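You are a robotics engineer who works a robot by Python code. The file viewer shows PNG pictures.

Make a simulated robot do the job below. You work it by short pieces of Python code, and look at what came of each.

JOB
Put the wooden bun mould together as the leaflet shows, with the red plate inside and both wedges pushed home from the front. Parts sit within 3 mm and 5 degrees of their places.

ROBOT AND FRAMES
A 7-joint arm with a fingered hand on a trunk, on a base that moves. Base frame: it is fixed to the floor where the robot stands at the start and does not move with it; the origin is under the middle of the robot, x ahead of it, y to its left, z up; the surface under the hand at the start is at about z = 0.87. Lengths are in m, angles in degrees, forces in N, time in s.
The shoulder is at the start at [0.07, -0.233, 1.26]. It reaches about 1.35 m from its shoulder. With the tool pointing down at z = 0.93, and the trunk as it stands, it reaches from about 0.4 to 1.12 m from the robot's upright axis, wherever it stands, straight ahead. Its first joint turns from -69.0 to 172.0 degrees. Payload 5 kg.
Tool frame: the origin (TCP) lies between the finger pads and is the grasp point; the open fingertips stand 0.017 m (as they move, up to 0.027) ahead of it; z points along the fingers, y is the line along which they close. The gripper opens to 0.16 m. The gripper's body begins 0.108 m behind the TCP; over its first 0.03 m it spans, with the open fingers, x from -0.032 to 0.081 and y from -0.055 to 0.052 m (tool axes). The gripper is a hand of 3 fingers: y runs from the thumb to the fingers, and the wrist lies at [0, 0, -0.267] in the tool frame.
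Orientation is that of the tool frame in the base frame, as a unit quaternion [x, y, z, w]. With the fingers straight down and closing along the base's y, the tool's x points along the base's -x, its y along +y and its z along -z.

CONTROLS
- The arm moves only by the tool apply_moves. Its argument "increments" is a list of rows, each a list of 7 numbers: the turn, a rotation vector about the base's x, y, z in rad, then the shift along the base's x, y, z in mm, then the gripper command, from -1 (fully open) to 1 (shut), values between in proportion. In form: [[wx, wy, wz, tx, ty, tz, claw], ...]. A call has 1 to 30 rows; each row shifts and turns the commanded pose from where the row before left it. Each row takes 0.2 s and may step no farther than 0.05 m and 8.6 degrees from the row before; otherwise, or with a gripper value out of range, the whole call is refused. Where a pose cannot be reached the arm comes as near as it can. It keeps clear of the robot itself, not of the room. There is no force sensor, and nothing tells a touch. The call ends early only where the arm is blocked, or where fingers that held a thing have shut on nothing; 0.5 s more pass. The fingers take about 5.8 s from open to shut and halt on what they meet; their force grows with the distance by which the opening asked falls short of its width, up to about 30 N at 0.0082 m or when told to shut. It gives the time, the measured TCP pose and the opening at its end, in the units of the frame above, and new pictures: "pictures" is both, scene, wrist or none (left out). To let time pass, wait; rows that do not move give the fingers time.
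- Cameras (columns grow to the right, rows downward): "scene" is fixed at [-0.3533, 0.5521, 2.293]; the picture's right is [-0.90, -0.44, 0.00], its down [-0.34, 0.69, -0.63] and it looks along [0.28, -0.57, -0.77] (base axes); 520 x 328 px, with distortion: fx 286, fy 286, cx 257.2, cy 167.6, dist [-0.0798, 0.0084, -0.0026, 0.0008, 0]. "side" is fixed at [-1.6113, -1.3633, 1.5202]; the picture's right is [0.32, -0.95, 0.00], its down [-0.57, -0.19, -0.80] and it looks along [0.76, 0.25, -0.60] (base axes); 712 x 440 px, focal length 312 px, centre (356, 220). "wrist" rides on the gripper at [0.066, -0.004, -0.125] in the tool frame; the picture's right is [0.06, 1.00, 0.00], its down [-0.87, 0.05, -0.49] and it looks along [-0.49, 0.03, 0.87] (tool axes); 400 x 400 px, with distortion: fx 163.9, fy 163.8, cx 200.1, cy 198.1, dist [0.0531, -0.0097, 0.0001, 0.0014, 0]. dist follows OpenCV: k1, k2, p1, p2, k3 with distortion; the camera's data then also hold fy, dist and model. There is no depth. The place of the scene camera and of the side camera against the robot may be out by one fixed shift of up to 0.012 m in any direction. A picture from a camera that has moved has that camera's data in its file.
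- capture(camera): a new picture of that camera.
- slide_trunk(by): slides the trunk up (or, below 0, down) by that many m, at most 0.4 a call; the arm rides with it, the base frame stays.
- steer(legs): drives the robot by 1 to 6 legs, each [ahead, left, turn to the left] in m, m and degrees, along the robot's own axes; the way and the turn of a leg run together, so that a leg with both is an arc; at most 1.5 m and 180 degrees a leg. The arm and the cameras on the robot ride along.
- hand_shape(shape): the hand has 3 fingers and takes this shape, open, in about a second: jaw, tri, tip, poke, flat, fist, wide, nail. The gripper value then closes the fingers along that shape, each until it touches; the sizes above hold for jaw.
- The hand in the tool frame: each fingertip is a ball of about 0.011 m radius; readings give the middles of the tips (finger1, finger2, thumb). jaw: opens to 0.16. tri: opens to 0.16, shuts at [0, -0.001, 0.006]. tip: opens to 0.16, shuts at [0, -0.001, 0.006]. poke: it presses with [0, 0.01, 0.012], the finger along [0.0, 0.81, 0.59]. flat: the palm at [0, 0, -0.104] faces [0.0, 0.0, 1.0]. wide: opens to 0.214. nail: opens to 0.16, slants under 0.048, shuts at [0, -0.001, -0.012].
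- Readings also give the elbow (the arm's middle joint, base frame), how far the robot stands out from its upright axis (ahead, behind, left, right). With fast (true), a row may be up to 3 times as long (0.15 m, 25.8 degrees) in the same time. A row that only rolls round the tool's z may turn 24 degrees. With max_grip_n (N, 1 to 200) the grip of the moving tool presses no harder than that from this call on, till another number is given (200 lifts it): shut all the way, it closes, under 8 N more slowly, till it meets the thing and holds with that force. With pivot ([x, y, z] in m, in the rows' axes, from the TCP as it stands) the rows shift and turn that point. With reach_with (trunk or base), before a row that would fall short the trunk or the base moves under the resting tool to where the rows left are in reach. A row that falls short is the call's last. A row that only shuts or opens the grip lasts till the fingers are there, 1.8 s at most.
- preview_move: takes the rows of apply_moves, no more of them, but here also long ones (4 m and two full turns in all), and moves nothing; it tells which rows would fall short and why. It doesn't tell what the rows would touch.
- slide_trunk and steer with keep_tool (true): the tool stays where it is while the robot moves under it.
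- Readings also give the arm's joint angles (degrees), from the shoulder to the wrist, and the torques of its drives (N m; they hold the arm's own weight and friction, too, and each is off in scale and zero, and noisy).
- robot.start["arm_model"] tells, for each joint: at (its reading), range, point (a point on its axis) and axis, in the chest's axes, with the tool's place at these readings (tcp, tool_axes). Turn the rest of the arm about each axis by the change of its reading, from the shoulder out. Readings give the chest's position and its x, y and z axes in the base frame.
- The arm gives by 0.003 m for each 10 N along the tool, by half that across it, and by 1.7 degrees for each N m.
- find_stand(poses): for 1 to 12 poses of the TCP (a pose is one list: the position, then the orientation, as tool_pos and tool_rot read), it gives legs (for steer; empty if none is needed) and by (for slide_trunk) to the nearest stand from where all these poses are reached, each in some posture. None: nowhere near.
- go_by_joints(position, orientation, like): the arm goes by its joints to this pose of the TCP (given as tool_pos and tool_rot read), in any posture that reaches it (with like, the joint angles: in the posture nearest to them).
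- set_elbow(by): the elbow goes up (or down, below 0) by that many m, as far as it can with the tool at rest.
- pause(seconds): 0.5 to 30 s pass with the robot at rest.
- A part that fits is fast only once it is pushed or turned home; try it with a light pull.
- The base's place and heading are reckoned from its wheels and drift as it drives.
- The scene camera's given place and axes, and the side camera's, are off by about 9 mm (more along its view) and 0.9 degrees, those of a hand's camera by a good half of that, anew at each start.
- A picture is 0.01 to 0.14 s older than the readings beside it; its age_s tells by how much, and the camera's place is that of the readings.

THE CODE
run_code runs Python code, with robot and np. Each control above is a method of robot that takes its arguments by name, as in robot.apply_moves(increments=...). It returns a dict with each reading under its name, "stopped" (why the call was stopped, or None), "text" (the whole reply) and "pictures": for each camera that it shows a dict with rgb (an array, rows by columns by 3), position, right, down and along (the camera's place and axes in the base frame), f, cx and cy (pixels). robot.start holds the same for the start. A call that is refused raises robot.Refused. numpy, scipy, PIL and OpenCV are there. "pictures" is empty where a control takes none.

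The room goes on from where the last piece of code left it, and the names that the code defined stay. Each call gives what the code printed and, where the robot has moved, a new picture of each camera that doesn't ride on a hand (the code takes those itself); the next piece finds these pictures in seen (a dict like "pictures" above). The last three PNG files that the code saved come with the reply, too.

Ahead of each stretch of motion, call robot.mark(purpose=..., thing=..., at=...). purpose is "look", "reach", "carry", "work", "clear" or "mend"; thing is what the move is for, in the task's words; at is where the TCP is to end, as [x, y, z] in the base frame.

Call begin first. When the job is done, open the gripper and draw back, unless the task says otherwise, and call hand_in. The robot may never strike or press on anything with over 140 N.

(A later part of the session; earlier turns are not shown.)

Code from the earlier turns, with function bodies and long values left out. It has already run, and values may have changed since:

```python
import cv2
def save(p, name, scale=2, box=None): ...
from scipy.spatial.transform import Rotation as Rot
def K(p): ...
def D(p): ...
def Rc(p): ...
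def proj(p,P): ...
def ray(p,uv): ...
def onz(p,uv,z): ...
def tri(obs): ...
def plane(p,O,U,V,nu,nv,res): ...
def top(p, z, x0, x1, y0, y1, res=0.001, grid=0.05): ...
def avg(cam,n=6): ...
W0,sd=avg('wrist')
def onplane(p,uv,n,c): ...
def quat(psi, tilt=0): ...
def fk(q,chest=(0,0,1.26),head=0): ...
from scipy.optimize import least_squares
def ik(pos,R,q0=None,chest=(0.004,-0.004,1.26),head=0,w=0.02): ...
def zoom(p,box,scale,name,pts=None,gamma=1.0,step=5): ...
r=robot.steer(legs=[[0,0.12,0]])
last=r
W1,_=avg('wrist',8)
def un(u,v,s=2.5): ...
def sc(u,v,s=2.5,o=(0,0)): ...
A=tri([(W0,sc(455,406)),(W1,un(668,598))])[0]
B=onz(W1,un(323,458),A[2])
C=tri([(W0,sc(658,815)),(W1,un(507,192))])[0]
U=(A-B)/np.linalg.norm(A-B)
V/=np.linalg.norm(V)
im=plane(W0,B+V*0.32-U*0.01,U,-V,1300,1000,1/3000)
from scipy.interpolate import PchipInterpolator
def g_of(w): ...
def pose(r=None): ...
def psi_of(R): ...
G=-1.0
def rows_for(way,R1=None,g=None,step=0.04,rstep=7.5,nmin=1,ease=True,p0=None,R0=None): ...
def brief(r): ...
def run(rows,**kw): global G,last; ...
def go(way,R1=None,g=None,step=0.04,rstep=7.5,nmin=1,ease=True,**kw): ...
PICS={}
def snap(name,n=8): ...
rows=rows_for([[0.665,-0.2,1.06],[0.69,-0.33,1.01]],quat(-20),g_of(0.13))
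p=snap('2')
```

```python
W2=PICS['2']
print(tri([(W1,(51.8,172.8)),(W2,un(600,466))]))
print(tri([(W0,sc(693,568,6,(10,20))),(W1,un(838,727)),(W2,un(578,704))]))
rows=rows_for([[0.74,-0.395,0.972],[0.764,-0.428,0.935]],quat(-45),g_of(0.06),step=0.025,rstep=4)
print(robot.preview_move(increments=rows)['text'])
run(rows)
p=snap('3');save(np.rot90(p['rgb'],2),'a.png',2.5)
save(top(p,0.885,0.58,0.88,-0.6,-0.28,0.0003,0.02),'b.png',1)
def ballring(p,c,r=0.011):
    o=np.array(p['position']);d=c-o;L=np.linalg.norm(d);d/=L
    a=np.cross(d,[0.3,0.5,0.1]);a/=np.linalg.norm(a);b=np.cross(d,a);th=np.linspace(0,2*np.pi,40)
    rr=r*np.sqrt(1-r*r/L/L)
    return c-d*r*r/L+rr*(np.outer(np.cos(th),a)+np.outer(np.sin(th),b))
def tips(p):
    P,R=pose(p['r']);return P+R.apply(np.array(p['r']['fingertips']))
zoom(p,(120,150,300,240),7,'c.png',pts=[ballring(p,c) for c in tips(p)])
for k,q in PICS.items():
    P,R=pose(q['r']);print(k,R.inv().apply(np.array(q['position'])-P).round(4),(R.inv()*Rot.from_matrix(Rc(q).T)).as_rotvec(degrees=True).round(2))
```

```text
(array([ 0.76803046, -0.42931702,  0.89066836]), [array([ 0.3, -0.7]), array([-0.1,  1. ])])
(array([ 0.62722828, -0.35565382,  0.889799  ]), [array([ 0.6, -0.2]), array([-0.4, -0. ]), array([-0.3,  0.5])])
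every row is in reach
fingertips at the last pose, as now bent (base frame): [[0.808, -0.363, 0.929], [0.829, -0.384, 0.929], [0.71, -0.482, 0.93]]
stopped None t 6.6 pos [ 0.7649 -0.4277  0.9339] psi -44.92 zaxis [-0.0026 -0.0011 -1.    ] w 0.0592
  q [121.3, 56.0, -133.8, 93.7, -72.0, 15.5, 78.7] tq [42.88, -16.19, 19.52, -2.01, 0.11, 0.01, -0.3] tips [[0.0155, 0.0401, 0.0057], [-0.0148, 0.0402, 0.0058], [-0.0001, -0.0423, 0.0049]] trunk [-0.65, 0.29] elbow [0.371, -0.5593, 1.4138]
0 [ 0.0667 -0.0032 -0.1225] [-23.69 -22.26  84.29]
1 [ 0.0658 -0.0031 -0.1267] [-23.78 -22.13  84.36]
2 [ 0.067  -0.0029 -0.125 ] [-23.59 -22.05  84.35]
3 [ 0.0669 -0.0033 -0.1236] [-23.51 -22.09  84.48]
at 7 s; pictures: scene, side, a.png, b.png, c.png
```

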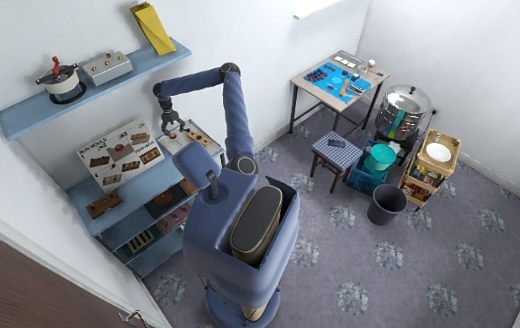

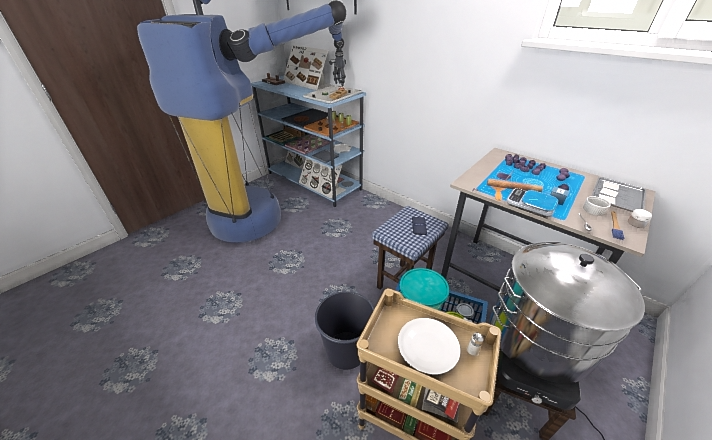

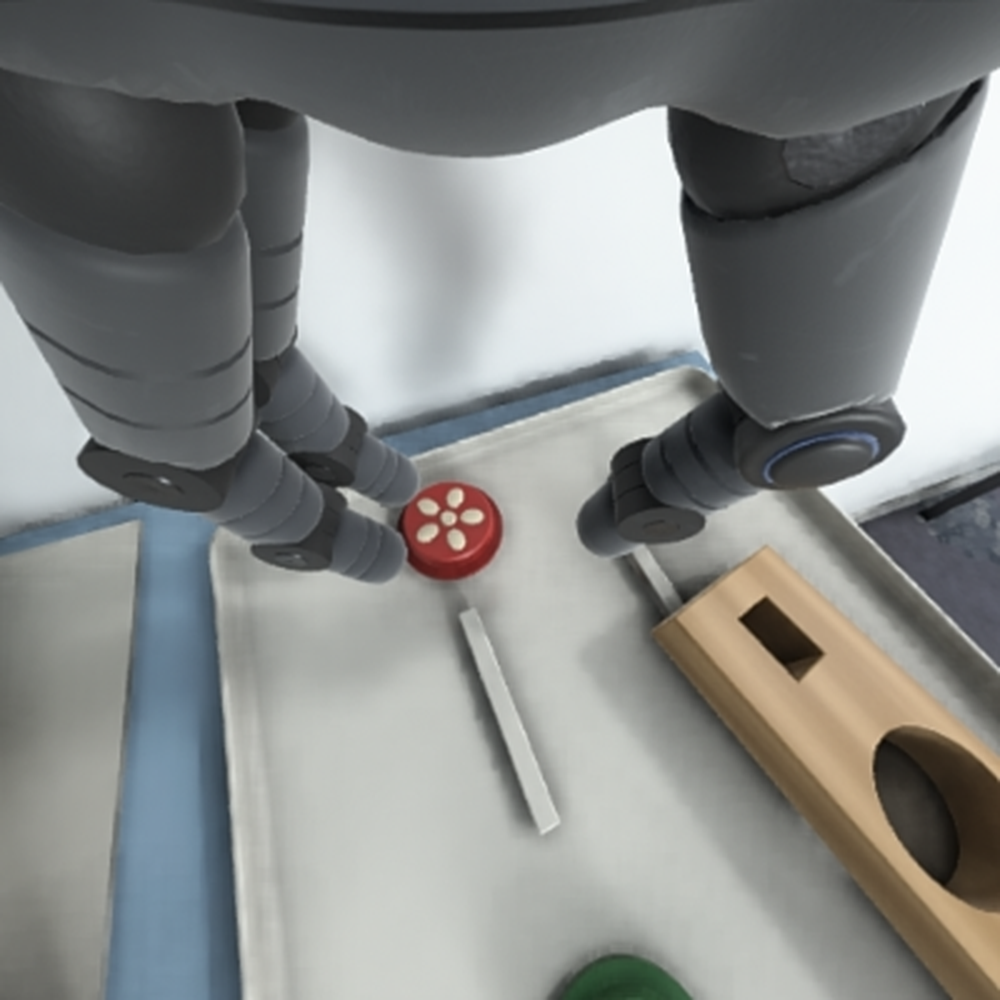

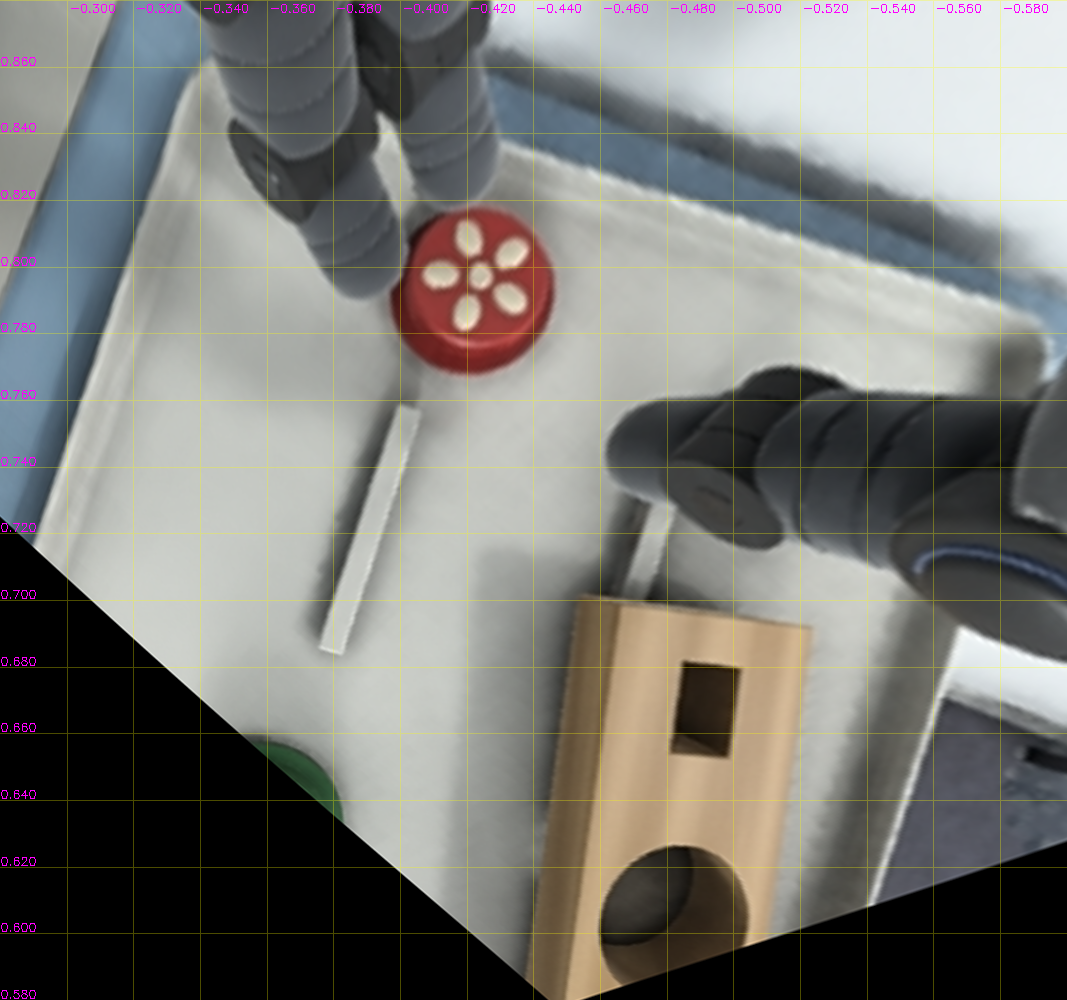

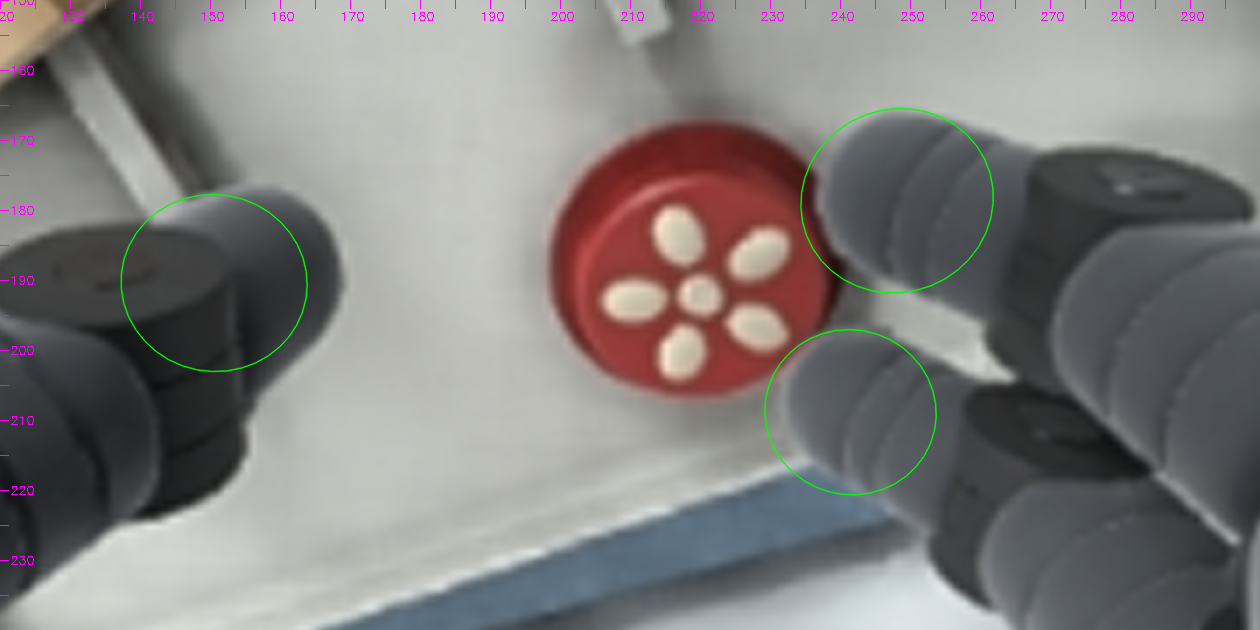

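```python
W3=PICS['3']
zoom(W0,(20,25,100,160),8,'a.png')
zoom(W2,(5,30,140,210),6,'b.png')
zoom(W3,(0,25,230,195),5,'c.png')
```

```text
at 7 s; pictures: a.png, b.png, c.png
```

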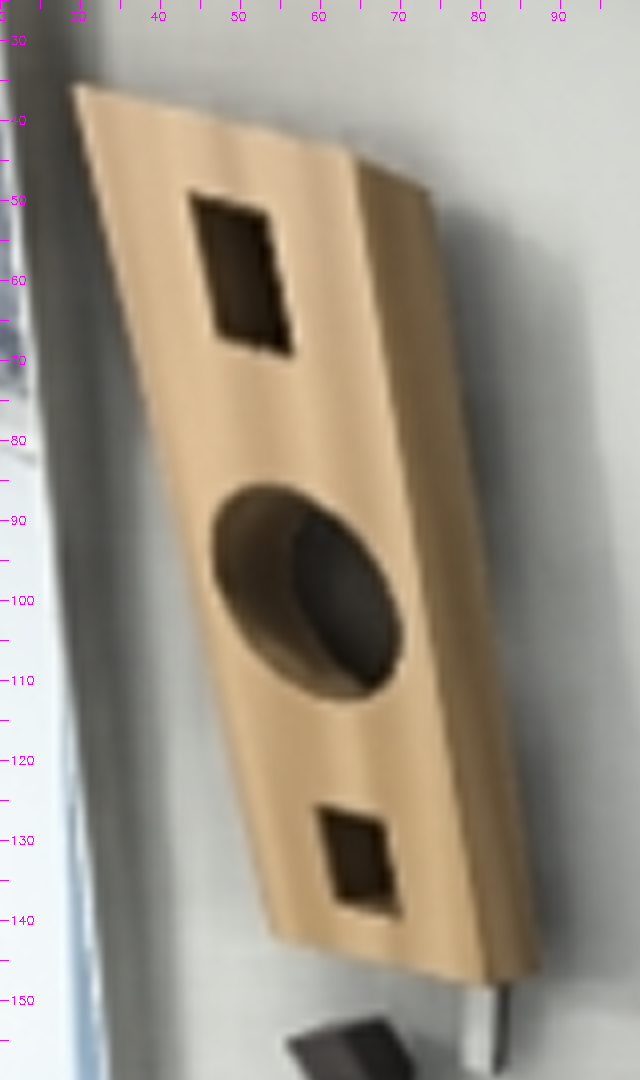

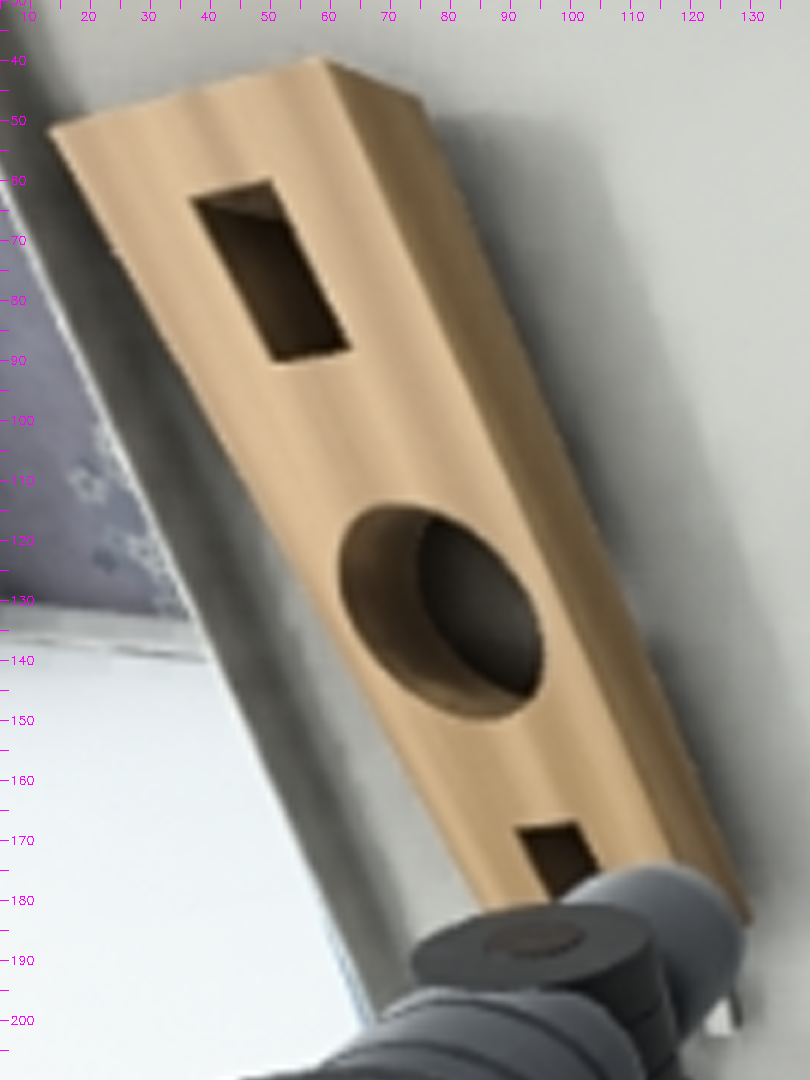

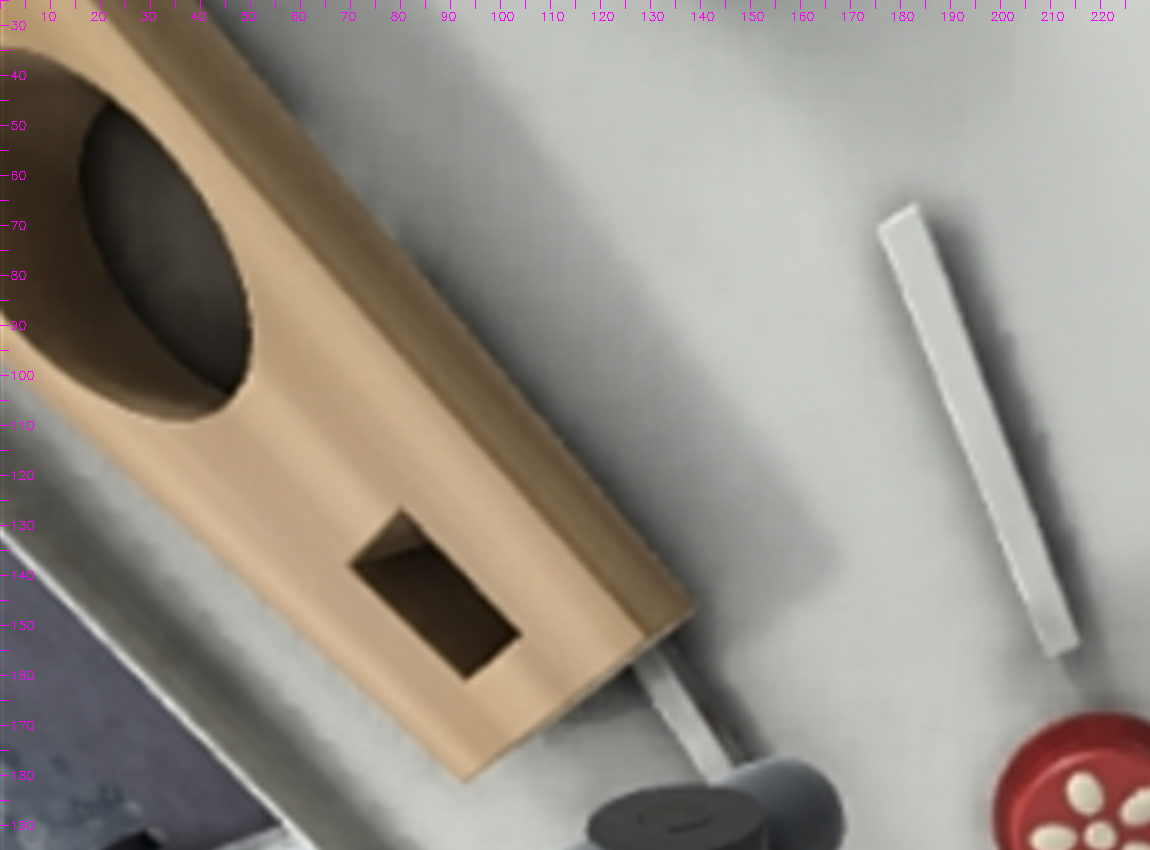

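```python
from scipy.ndimage import map_coordinates, gaussian_filter1d
rel=[(pose(q['r'])[1].inv().apply(np.array(q['position'])-pose(q['r'])[0]),pose(q['r'])[1].inv()*Rot.from_matrix(Rc(q).T)) for q in PICS.values()]
T0=np.array([0.0663,-0.0036,-0.1248]);RT0=Rot.concatenate([r_[1] for r_ in rel]).mean()
def est(p,cmd=None):
    P,R=pose(p['r']);R2=Rot.from_matrix(Rc(p).T)*RT0.inv()
    Rs=[R,R2]+([cmd[1]] if cmd else [])
    Rm=Rot.concatenate(Rs).mean();P2=np.array(p['position'])-Rm.apply(T0)
    p['Pm']=(P+P2)/2
    p['P']=np.mean([P,P2]+([cmd[0]] if cmd else []),0);p['R']=Rm;p['cmd']=cmd
for q in PICS.values(): est(q)
for k,q in PICS.items(): print(k,q['P'].round(4),pose(q['r'])[0])
HE=np.zeros(6)  # mm, deg
def tp(p,dp=None):
    dp=p.get('dp',np.zeros(6)) if dp is None else dp
    return p['P']+dp[:3]/1000,Rot.from_rotvec(np.radians(dp[3:]))*p['R']
def cam(p,he=None,dp=None,tool=False):
    he=HE if he is None else he
    P,R=(np.zeros(3),Rot.identity()) if tool else tp(p,dp)
    M=(R*Rot.from_rotvec(np.radians(he[3:]))*RT0).as_matrix()
    q=dict(p);q['position']=P+R.apply(T0+he[:3]/1000);q['right'],q['down'],q['along']=M[:,0],M[:,1],M[:,2];return q
def solve(x0,fun,free=None,loss='soft_l1',show=True):
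    keys=list(free or x0);sz=[np.size(x0[k]) for k in keys];idx=np.r_[0,np.cumsum(sz)]
    def unp(v):
        x=dict(x0)
        for i,k in enumerate(keys): x[k]=v[idx[i]:idx[i+1]]
        return x
    v0=np.concatenate([np.atleast_1d(np.array(x0[k],float)) for k in keys])
    r=least_squares(lambda d:fun(unp(v0+d)),np.zeros(len(v0)),loss=loss,f_scale=1.0,max_nfev=40,x_scale=5.0)
    x=unp(v0+r.x);sd=unp(np.sqrt(np.abs(np.diag(np.linalg.pinv(r.jac.T@r.jac)))))
    if show:
        print('rms',np.sqrt(np.mean(r.fun**2)).round(2),len(r.fun))
        for k in keys:
            if show is True or k in show: print(' ',k,np.round(x[k],2),'+-',np.round(sd[k],2))
    return x
np.set_printoptions(suppress=True,linewidth=170)
def z_(u,v,s,o): return (u/s+o[0],v/s+o[1])
a_=lambda u,v:z_(u,v,8,(20,25));b_=lambda u,v:z_(u,v,6,(5,30));c_=lambda u,v:z_(u,v,5,(0,25));d_=lambda u,v:z_(u,v,12,(0,110))
OBS={'nr':{'0':a_(73,84),'2':b_(47,129)},'nl':{'0':a_(354,152),'2':b_(324,58)},'nlb':{'0':a_(431,192),'2':b_(420,98)},
'm1a':{'0':a_(188,190),'2':b_(190,199)},'m1b':{'0':a_(269,210),'2':b_(271,179)},'m1c':{'0':a_(296,358),'2':b_(352,349)},'m1d':{'0':a_(218,339),'2':b_(274,365)},
'm2a':{'0':a_(314,802),'2':b_(513,828),'3':c_(348,564)},'m2b':{'0':a_(384,816),'2':b_(578,821),'3':c_(402,506),'1':d_(37,153)},'m2c':{'0':a_(403,920),'3':c_(522,634),'1':d_(88,304)},'m2d':{'0':a_(336,905),'3':c_(466,681)},
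'fr':{'0':a_(273,937),'3':c_(466,783)},'fl':{'0':a_(487,984),'3':c_(646,640),'1':d_(238,418)},'flb':{'0':a_(540,971),'3':c_(694,606),'2':b_(754,920),'1':d_(358,394)},
'green':{'0':sc(693,568,6,(10,20)),'1':un(838,727),'2':un(578,704)},
'rib':{'0':sc(1003,229,14,(50,125)),'1':d_(777,320),'2':un(574,597),'3':c_(898,216)},
'rib2':{'0':sc(938,655,14,(50,125)),'1':d_(779,708),'2':un(569,490),'3':c_(1065,651)},
'leaf':{'0':sc(455,406),'1':un(668,598),'2':un(353,598)}}
x0={'he':np.zeros(6)}
for k in PICS: x0['d'+k]=np.zeros(6)
for k,o in OBS.items(): x0[k]=tri([(cam(PICS[i]),uv) for i,uv in o.items()])[0]*1000
TIPOBS=[(np.array([0.015,0.0405,0.006]),(250.3,178.3)),(np.array([-0.015,0.0405,0.006]),(243.8,208.7)),(np.array([0,-0.042,0.005]),(155.3,190.0))]
def fun(x):
    r=[x['he']/np.array([3,3,4,.4,.4,.4])]
    C={k:cam(PICS[k],x['he'],x['d'+k]) for k in '0123'}
    for k in '0123': r.append(x['d'+k]/(np.array([2,2,.8,.1,.1,.25]) if k=='0' else np.array([.7,.7,.7,.1,.1,.1])))
    for k,o in OBS.items():
        for i,uv in o.items(): r.append((proj(C[i],x[k]/1000)[0]-uv)/0.35)
    ct=cam(W3,x['he'],tool=True)
    for X,uv in TIPOBS: r.append((proj(ct,X)[0]-uv)/0.8)
    return np.concatenate(r)
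X1=solve(x0,fun)
```

```text
0 [ 0.665  -0.1991  1.1543] [ 0.6652 -0.1993  1.1554]
1 [ 0.6651 -0.0765  1.1546] [ 0.6648 -0.0768  1.1536]
2 [ 0.6875 -0.3297  1.0118] [ 0.6878 -0.3302  1.0117]
3 [ 0.7647 -0.4274  0.9333] [ 0.7649 -0.4277  0.9339]
rms 0.45 134
  he [ 1.11 -3.29 -0.56 -0.33  0.04  0.16] +- [1.01 0.76 1.42 0.19 0.29 0.23]
  d0 [ 0.49  0.59  0.03  0.01 -0.01 -0.04] +- [1.06 1.03 0.73 0.09 0.1  0.15]
  d1 [-0.11  0.09 -0.19  0.03  0.02 -0.01] +- [0.67 0.68 0.71 0.1  0.1  0.09]
  d2 [ 0.04 -0.19  0.12 -0.   -0.01  0.01] +- [0.54 0.58 0.62 0.1  0.09 0.09]
  d3 [ 0.    0.03  0.04 -0.01  0.01  0.  ] +- [0.62 0.63 0.65 0.1  0.1  0.1 ]
  nr [ 521.92 -491.45  895.18] +- [1.65 2.9  4.08]
  nl [ 528.69 -435.64  899.86] +- [1.56 2.21 4.02]
  nlb [ 530.53 -432.29  881.07] +- [1.62 2.29 4.48]
  m1a [ 537.27 -473.37  897.53] +- [1.57 2.88 4.37]
  m1b [ 539.42 -456.28  899.61] +- [1.54 2.66 4.36]
  m1c [ 564.3  -459.87  900.02] +- [1.43 3.35 5.37]
  m1d [ 562.26 -476.63  898.6 ] +- [1.46 3.6  5.31]
  m2a [ 655.64 -489.41  900.24] +- [1.05 1.32 2.29]
  m2b [ 657.89 -471.78  902.93] +- [1.02 1.17 2.22]
  m2c [ 682.83 -475.49  903.32] +- [1.06 1.52 2.68]
  m2d [ 680.77 -491.8   902.23] +- [1.09 1.8  2.87]
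  fr [ 691.46 -514.63  897.55] +- [1.11 2.25 3.13]
  fl [ 698.51 -458.73  904.21] +- [1.05 1.43 2.75]
  flb [ 698.81 -455.21  884.83] +- [1.05 1.19 2.47]
  green [ 625.37 -357.91  886.39] +- [1.1  1.15 2.72]
  rib [ 681.88 -379.72  880.45] +- [1.06 0.81 2.12]
  rib2 [ 757.13 -404.61  881.02] +- [1.2  0.95 2.33]
  leaf [ 725.94 -242.81  871.35] +- [1.57 0.94 2.62]
at 7 s; pictures: none, as the robot has not moved
```

```python
HE=X1['he'].copy()
for k in '0123': PICS[k]['dp']=X1['d'+k].copy()
def seg(a,b,N=6,m=0.12):
    a=np.array(a,float);b=np.array(b,float);return a+np.linspace(m,1-m,N)[:,None]*(b-a)
def arc(c,r,a0=0,a1=360,N=24):
    th=np.radians(np.linspace(a0,a1,N));return np.array(c,float)+r*np.stack([np.cos(th),np.sin(th),0*th],1)
def RR(v): return Rot.from_euler('ZYX',v,degrees=True)
def place(E,ps):
    M=RR(ps[3:6]).as_matrix() if len(ps)==6 else RR([ps[3],0,0]).as_matrix()
    return {k:(v@M.T+ps[:3])/1000 for k,v in E.items()}
def rect(nm,cx,cy,L,W,z,N=6,M=None,m=0.12):
    M=M or N
    return {nm+'+y':seg([cx-L/2,cy+W/2,z],[cx+L/2,cy+W/2,z],N,m),nm+'-y':seg([cx-L/2,cy-W/2,z],[cx+L/2,cy-W/2,z],N,m),nm+'+x':seg([cx+L/2,cy-W/2,z],[cx+L/2,cy+W/2,z],M,m),nm+'-x':seg([cx-L/2,cy-W/2,z],[cx-L/2,cy+W/2,z],M,m)}
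def frameE(d):
    L,W,H,S,ml,mw,r=d
    E=rect('o',0,0,L,W,0,16,8,0.06);E.update(rect('b',0,0,L,W,-H,16,8,0.06));E.update(rect('n',-S,0,ml,mw,0,6,4,.2));E.update(rect('f',S,0,ml,mw,0,6,4,.2));E['c']=arc([0,0,0],r,0,350,30);return E
def findedge(c,X,rad=2.0,thr=4.0,gam=1.0):
    q=proj(c,X);T=np.gradient(q,axis=0);T/=np.linalg.norm(T,axis=1,keepdims=True)+1e-9;Nn=np.stack([-T[:,1],T[:,0]],1)
    s=np.arange(-rad-1.5,rad+1.51,0.125);im=255*(np.asarray(c['rgb'],float)/255)**gam
    out=[]
    pr=0
    for o in (-0.6,0,0.6):
        pp=q[:,None]+s[None,:,None]*Nn[:,None]+o*T[:,None]
        pr=pr+np.stack([map_coordinates(im[...,ch],[pp[...,1],pp[...,0]],order=3,mode='nearest') for ch in range(3)],-1)/3
    g=np.linalg.norm(gaussian_filter1d(pr,3,axis=1,order=1),axis=2)*8/np.sqrt(3)
    for i in range(len(q)):
        if not(2<q[i,0]<397 and 2<q[i,1]<397): continue
        if 'mask' in c and c['mask'][int(round(q[i,1])),int(round(q[i,0]))]: continue
        gi=g[i];pk=[j for j in range(1,len(s)-1) if gi[j]>=gi[j-1] and gi[j]>gi[j+1] and abs(s[j])<=rad and gi[j]>thr]
        if not pk: continue
        j=max(pk,key=lambda j:gi[j]*np.exp(-0.5*(s[j]/rad)**2))
        off=s[j]+0.125*0.5*(gi[j-1]-gi[j+1])/(gi[j-1]-2*gi[j]+gi[j+1])
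        out.append((i,*(q[i]+off*Nn[i]),*Nn[i]))
    return np.array(out).reshape(-1,5)
def meas(c,E,keys,**kw): return {k:m for k in keys for m in [findedge(c,E[k],**kw)] if len(m)}
def eres(c,E,M):
    if not M: return np.zeros(0)
    X=np.vstack([E[k][m[:,0].astype(int)] for k,m in M.items()]);m=np.vstack(list(M.values()))
    return ((proj(c,X)-m[:,1:3])*m[:,3:5]).sum(1)
def setmask(p,polys):
    m=np.zeros((400,400),np.uint8)
    for L in polys: cv2.fillPoly(m,[np.array(L,np.int32)],1)
    p['mask']=m
setmask(W2,[[(70,178),(96,176),(108,171),(122,172),(131,182),(131,260),(40,260)]])
setmask(W3,[[(235,163),(300,163),(300,230),(229,230),(230,200),(236,194)]])
use={'0':[k for k in frameE(np.ones(7)) if k[0]!='b']+['b+y'],'1':['o+y','o+x','f+y','f+x','b+y'],'2':[k for k in frameE(np.ones(7)) if k[0]!='b']+['b+y'],'3':['o+y','o-y','f+y','f-y','f+x','f-x','c','b+y']}
x=dict(he=HE,fp=np.array([610,-475,900,-7.7,-1,6.]),fd=np.array([171,56,20,60,26,17,21.]),**{'d'+k:PICS[k]['dp'] for k in '0123'},**{k:X1[k] for k in ['green','rib','rib2','leaf']})
def fun2(x):
    r=[x['he']/np.array([3,3,4,.4,.4,.4])]
    C={k:cam(PICS[k],x['he'],x['d'+k]) for k in '0123'}
    E=place(frameE(x['fd']),x['fp'])
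    for k in '0123':
        r.append(x['d'+k]/(np.array([2,2,.8,.1,.1,.25]) if k=='0' else np.array([.7,.7,.7,.1,.1,.1])))
        r.append(eres(C[k],E,MF[k])/0.4)
    for k in ['green','rib','rib2','leaf']:
        for i,uv in OBS[k].items(): r.append((proj(C[i],x[k]/1000)[0]-uv)/0.3)
    ct=cam(W3,x['he'],tool=True)
    for X,uv in TIPOBS: r.append((proj(ct,X)[0]-uv)/0.8)
    return np.concatenate(r)
for it in range(2):
    E=place(frameE(x['fd']),x['fp']);MF={k:meas(cam(PICS[k],x['he'],x['d'+k]),E,use[k],rad=[2,1.2][it]) for k in '0123'}
    x=solve(x,fun2,show=it==1)
X2=x;HE=x['he'].copy()
for k in '0123': PICS[k]['dp']=x['d'+k].copy()
c3=cam(W3)
pc=onz(c3,(220,192.2),0.8865);print(pc)
def plateE(d):
    rb,rf,h,hf=d
    return {'top':arc([0,0,0],rb,0,350,30),'bot':arc([0,0,-h],rf,0,350,30),'fl':arc([0,0,-h+hf],rf,0,350,30)}
zoom(c3,(190,160,250,215),18,'a.png',pts=list(place(plateE([20.5,24,11,3]),np.r_[pc*1000-[0,0,0.5],0]).values()),gamma=0.7)
zoom(c3,(190,160,250,215),18,'b.png',gamma=0.55)
zoom(cam(W1),(45,88,95,128),20,'c.png',gamma=0.55)
```

```text
rms 0.45 416
  he [ 1.02 -3.2  -0.52 -0.29  0.06  0.13] +- [0.96 0.75 1.43 0.18 0.26 0.22]
  fp [ 610.05 -475.04  900.13   -7.51   -1.4     6.79] +- [1.   1.01 1.98 0.28 0.36 0.41]
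  fd [171.5   57.49  21.57  59.79  25.19  17.25  21.99] +- [0.79 0.43 0.28 0.28 0.19 0.21 0.13]
  d0 [ 0.28  0.66 -0.03  0.03 -0.   -0.03] +- [1.01 0.95 0.7  0.09 0.09 0.12]
  d1 [-0.08  0.15 -0.28  0.03 -0.02 -0.05] +- [0.66 0.69 0.73 0.1  0.09 0.1 ]
  d2 [ 0.01 -0.22  0.18 -0.03  0.01  0.05] +- [0.51 0.54 0.55 0.09 0.09 0.09]
  d3 [ 0.03 -0.02  0.11  0.01  0.02  0.  ] +- [0.61 0.61 0.62 0.1  0.1  0.09]
  green [ 625.34 -358.19  885.94] +- [1.06 1.04 2.45]
  rib [ 681.86 -379.82  880.35] +- [1.04 0.78 2.04]
  rib2 [ 757.15 -404.66  881.  ] +- [1.16 0.9  2.17]
  leaf [ 725.78 -242.91  871.14] +- [1.48 0.89 2.47]
[ 0.79508574 -0.4253511   0.8865    ]
at 7 s; pictures: a.png, b.png, c.png
```

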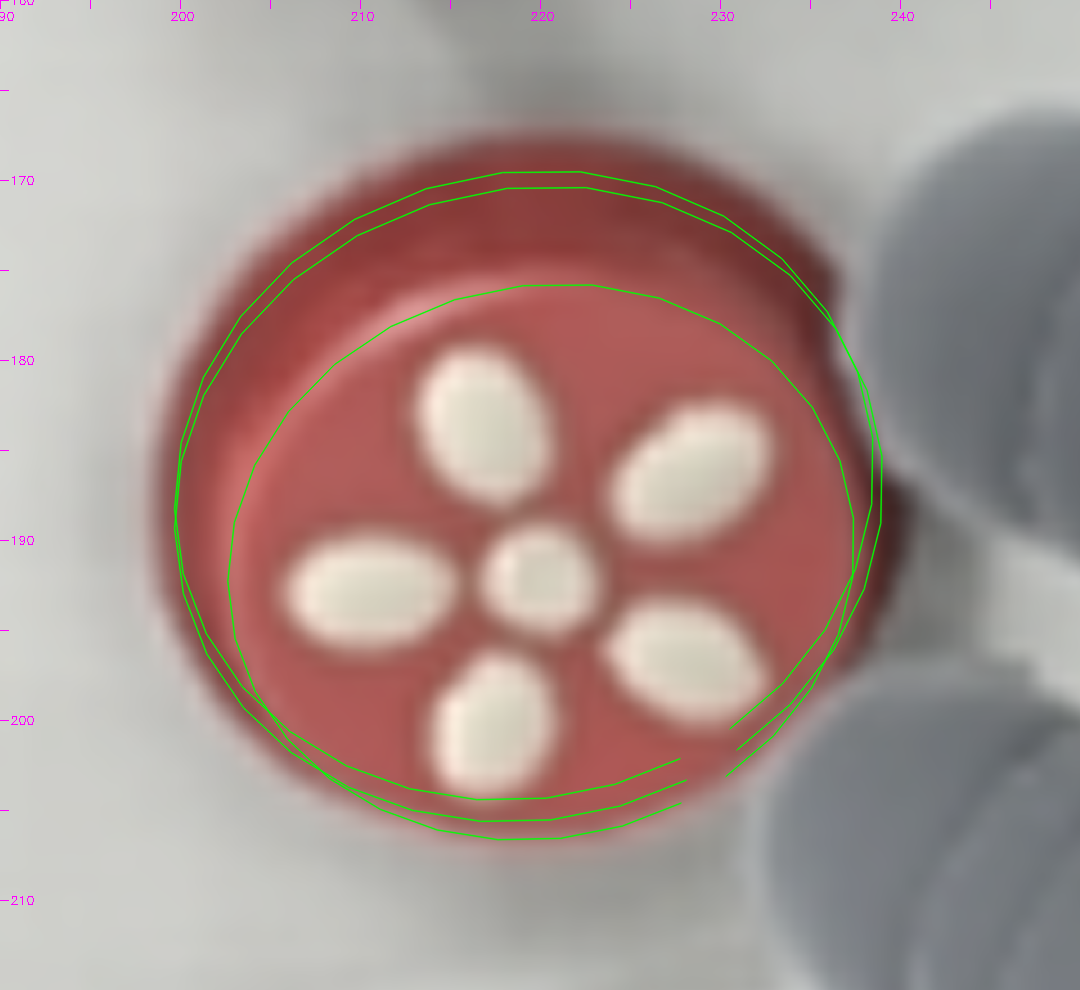

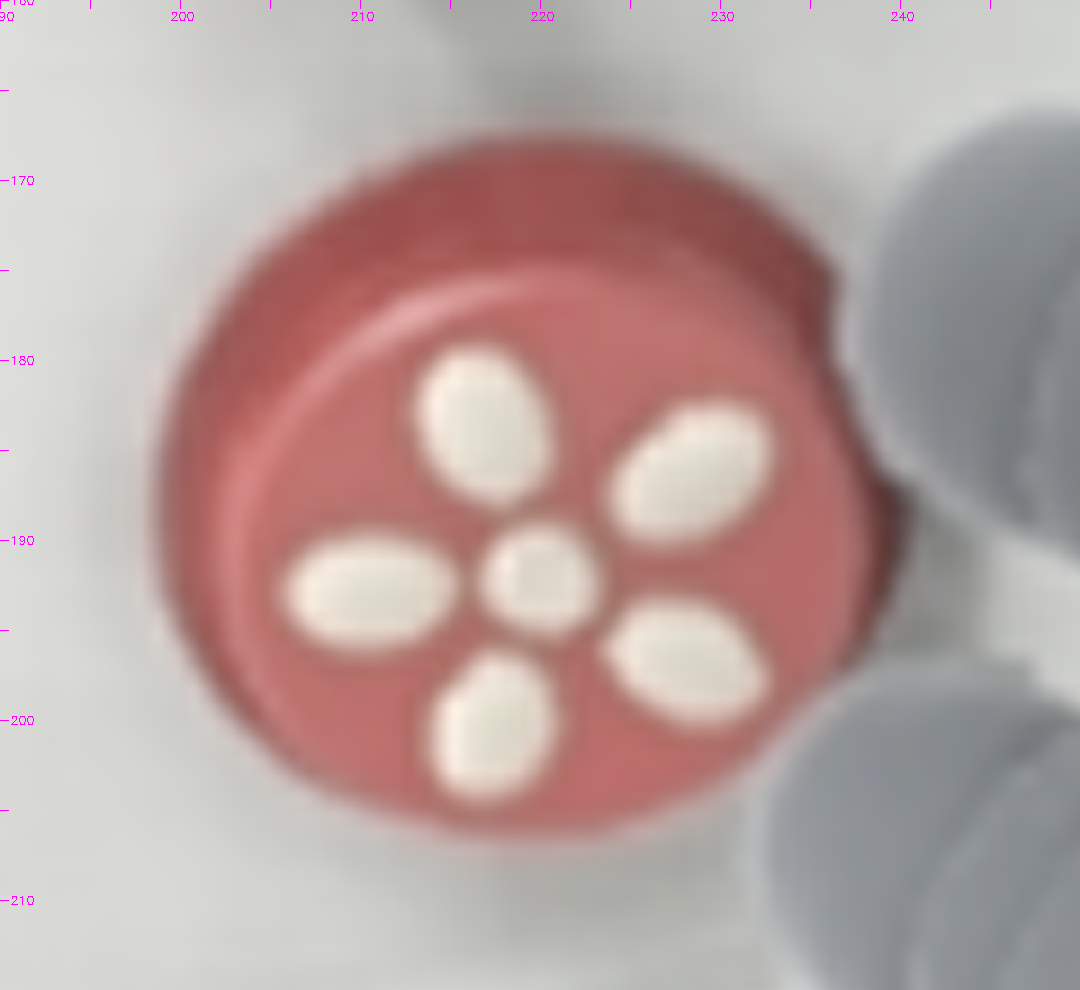

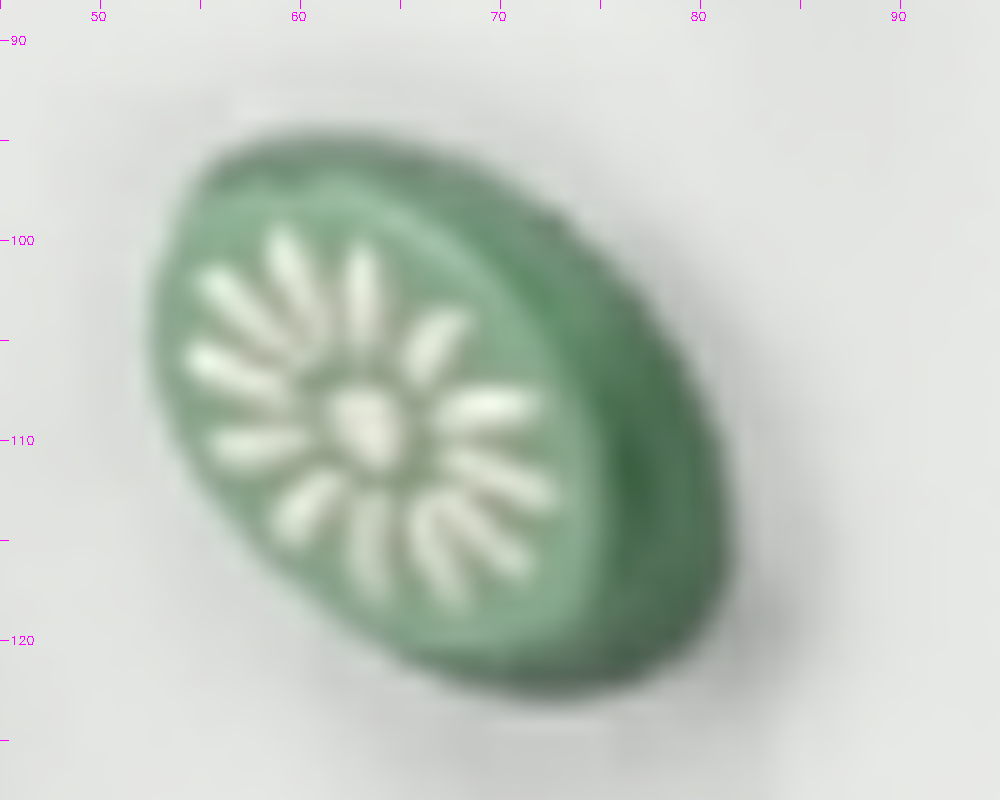

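```python
CMD=[W3['P'].copy(),W3['R']]
LOG=[]
def run(rows,**kw):
    global last,G
    rows=[[float(x) for x in r_] for r_ in rows]
    for r_ in rows: r_[6]=float(np.clip(r_[6],-1,1))
    last=robot.apply_moves(increments=rows,**kw);G=rows[-1][6];brief(last)
    for r_ in rows:
        CMD[0]=CMD[0]+np.array(r_[3:6])/1000;CMD[1]=Rot.from_rotvec(r_[:3])*CMD[1]
    P,R=pose();e=np.r_[(P-CMD[0])*1000,(R*CMD[1].inv()).as_rotvec(degrees=True)];LOG.append((CMD[0].copy(),e,dict(last,pictures=None)))
    print('  cmd',CMD[0].round(4),'meas-cmd',e.round(2))
    if last['stopped'] or 'short' in last['text']: print(last['text'])
    return last
def plan(way,R1=None,g=None,step=0.04,rstep=7.5,nmin=1,ease=True): return rows_for(way,R1,g,step,rstep,nmin,ease,p0=CMD[0],R0=CMD[1])
def go(way,R1=None,g=None,step=0.04,rstep=7.5,nmin=1,ease=True,**kw):
    rows=plan(way,R1,g,step,rstep,nmin,ease)
    tx=robot.preview_move(increments=[[float(x) for x in r_] for r_ in rows])['text']
    if 'every row is in reach' not in tx: raise RuntimeError(tx)
    return run(rows,**kw)
def snap(name,n=8,free=True):
    p,_=avg('wrist',n);p['r']={k:v for k,v in last.items() if k!='pictures'};PICS[name]=p;est(p,(CMD[0].copy(),CMD[1]) if free else None)
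    print('  snap',name,'mean reading - cmd',((p['Pm']-CMD[0])*1000).round(2));return p
robot.mark(purpose='reach',thing='red plate',at=[0.795,-0.427,0.891])
go([[0.789,-0.4275,0.922],[0.795,-0.4273,0.906]],quat(0),g_of(0.05),step=0.02,rstep=7.5)
W4=snap('4');c=cam(W4);save(np.rot90(W4['rgb'],2),'a.png',2.5)
zoom(c,(140,140,270,240),8,'b.png',pts=list(place(plateE([21,25.5,13,3]),np.r_[pc*1000-[0,0,0.5],0]).values()),gamma=0.7)
```

```text
stopped None t 8.4 pos [ 0.7958 -0.4266  0.9076] psi 0.23 zaxis [-0.     0.002 -1.   ] w 0.0497
  q [116.0, 54.3, -130.4, 88.9, -71.3, 14.8, 31.7] tq [44.42, -14.41, 19.3, -2.14, 0.22, -0.03, -0.31] tips [[0.0149, 0.0357, 0.0068], [-0.0151, 0.036, 0.0068], [-0.0003, -0.0368, 0.0052]] trunk [-0.65, 0.29] elbow [0.3949, -0.5506, 1.3921]
  cmd [ 0.795  -0.4273  0.906 ] meas-cmd [0.8  0.7  1.6  0.11 0.   0.23]
  snap 4 mean reading - cmd [0.69 0.56 1.95]
at 8 s; pictures: scene, side, a.png, b.png
```

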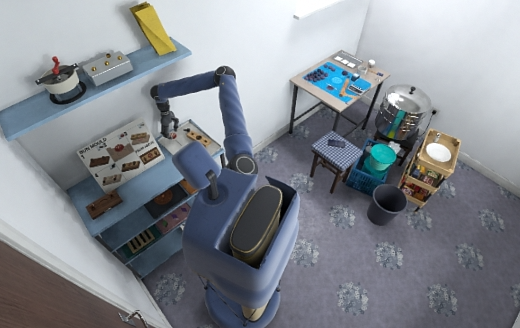

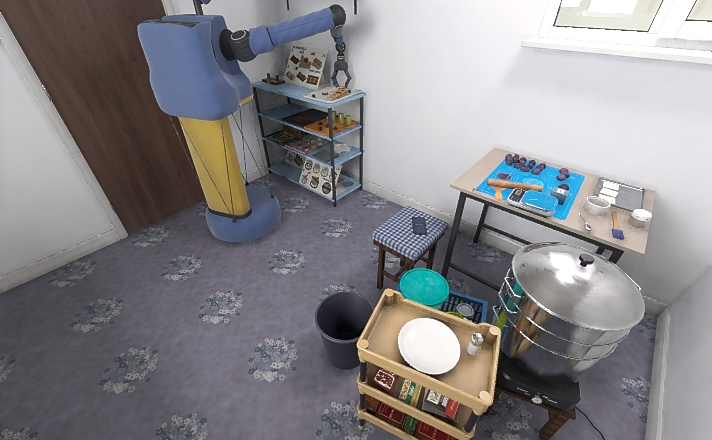

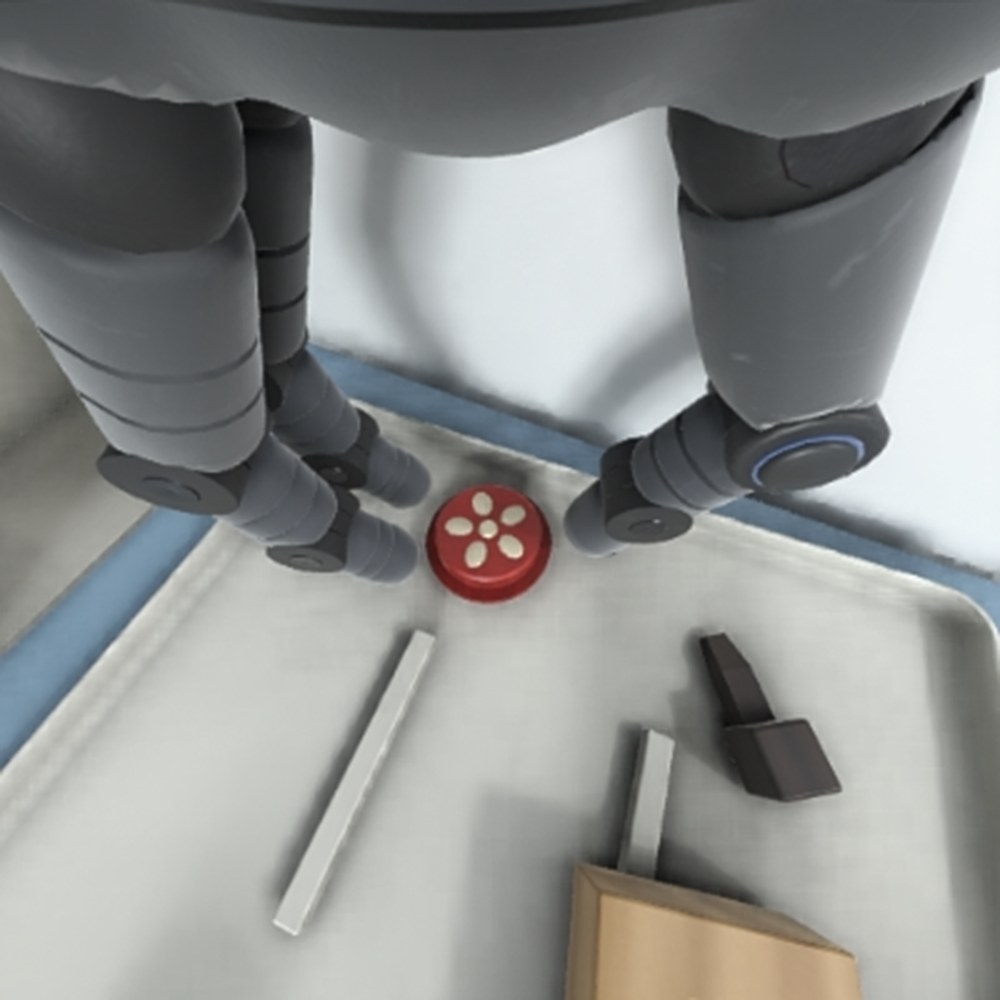

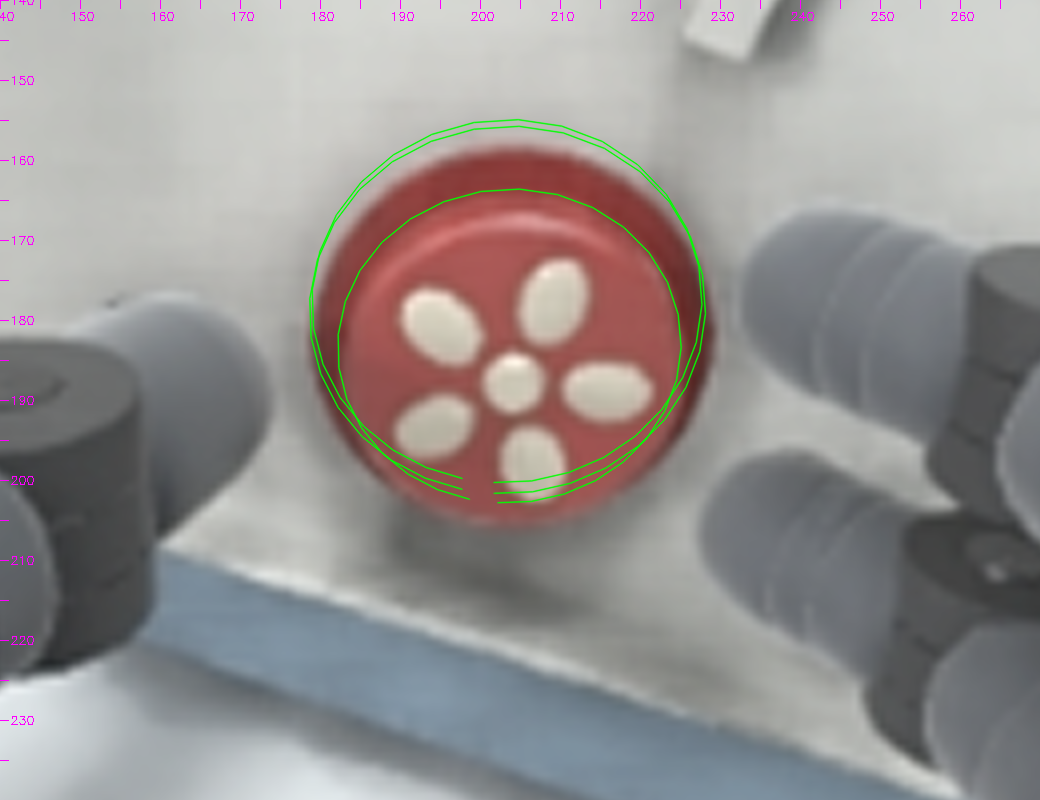

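```python
E=place(frameE(X2['fd']),X2['fp'])
zoom(c,(40,0,310,160),5,'a.png',pts=list(E.values())+[[X2['rib']/1000],[X2['rib2']/1000]])
zoom(c,(55,70,130,155),13,'b.png',gamma=0.5)
print(onz(c,(204.2,187.8),0.8865), tri([(c,(204.2,187.8)),(c3,(220,192.2))]))
print(proj(c,[X2['rib']/1000,X2['rib2']/1000]),un(286,929),un(424,634))
```

```text
[ 0.79841488 -0.42451712  0.8865    ] (array([ 0.7951996 , -0.42475482,  0.88973475]), [array([ 0.1, -1.6]), array([0.8, 1. ])])
[[286.53586951  25.19604799]
 [229.73424301 144.61561818]] (284.9, 27.69999999999999) (229.7, 145.7)
at 8 s; pictures: a.png, b.png
```

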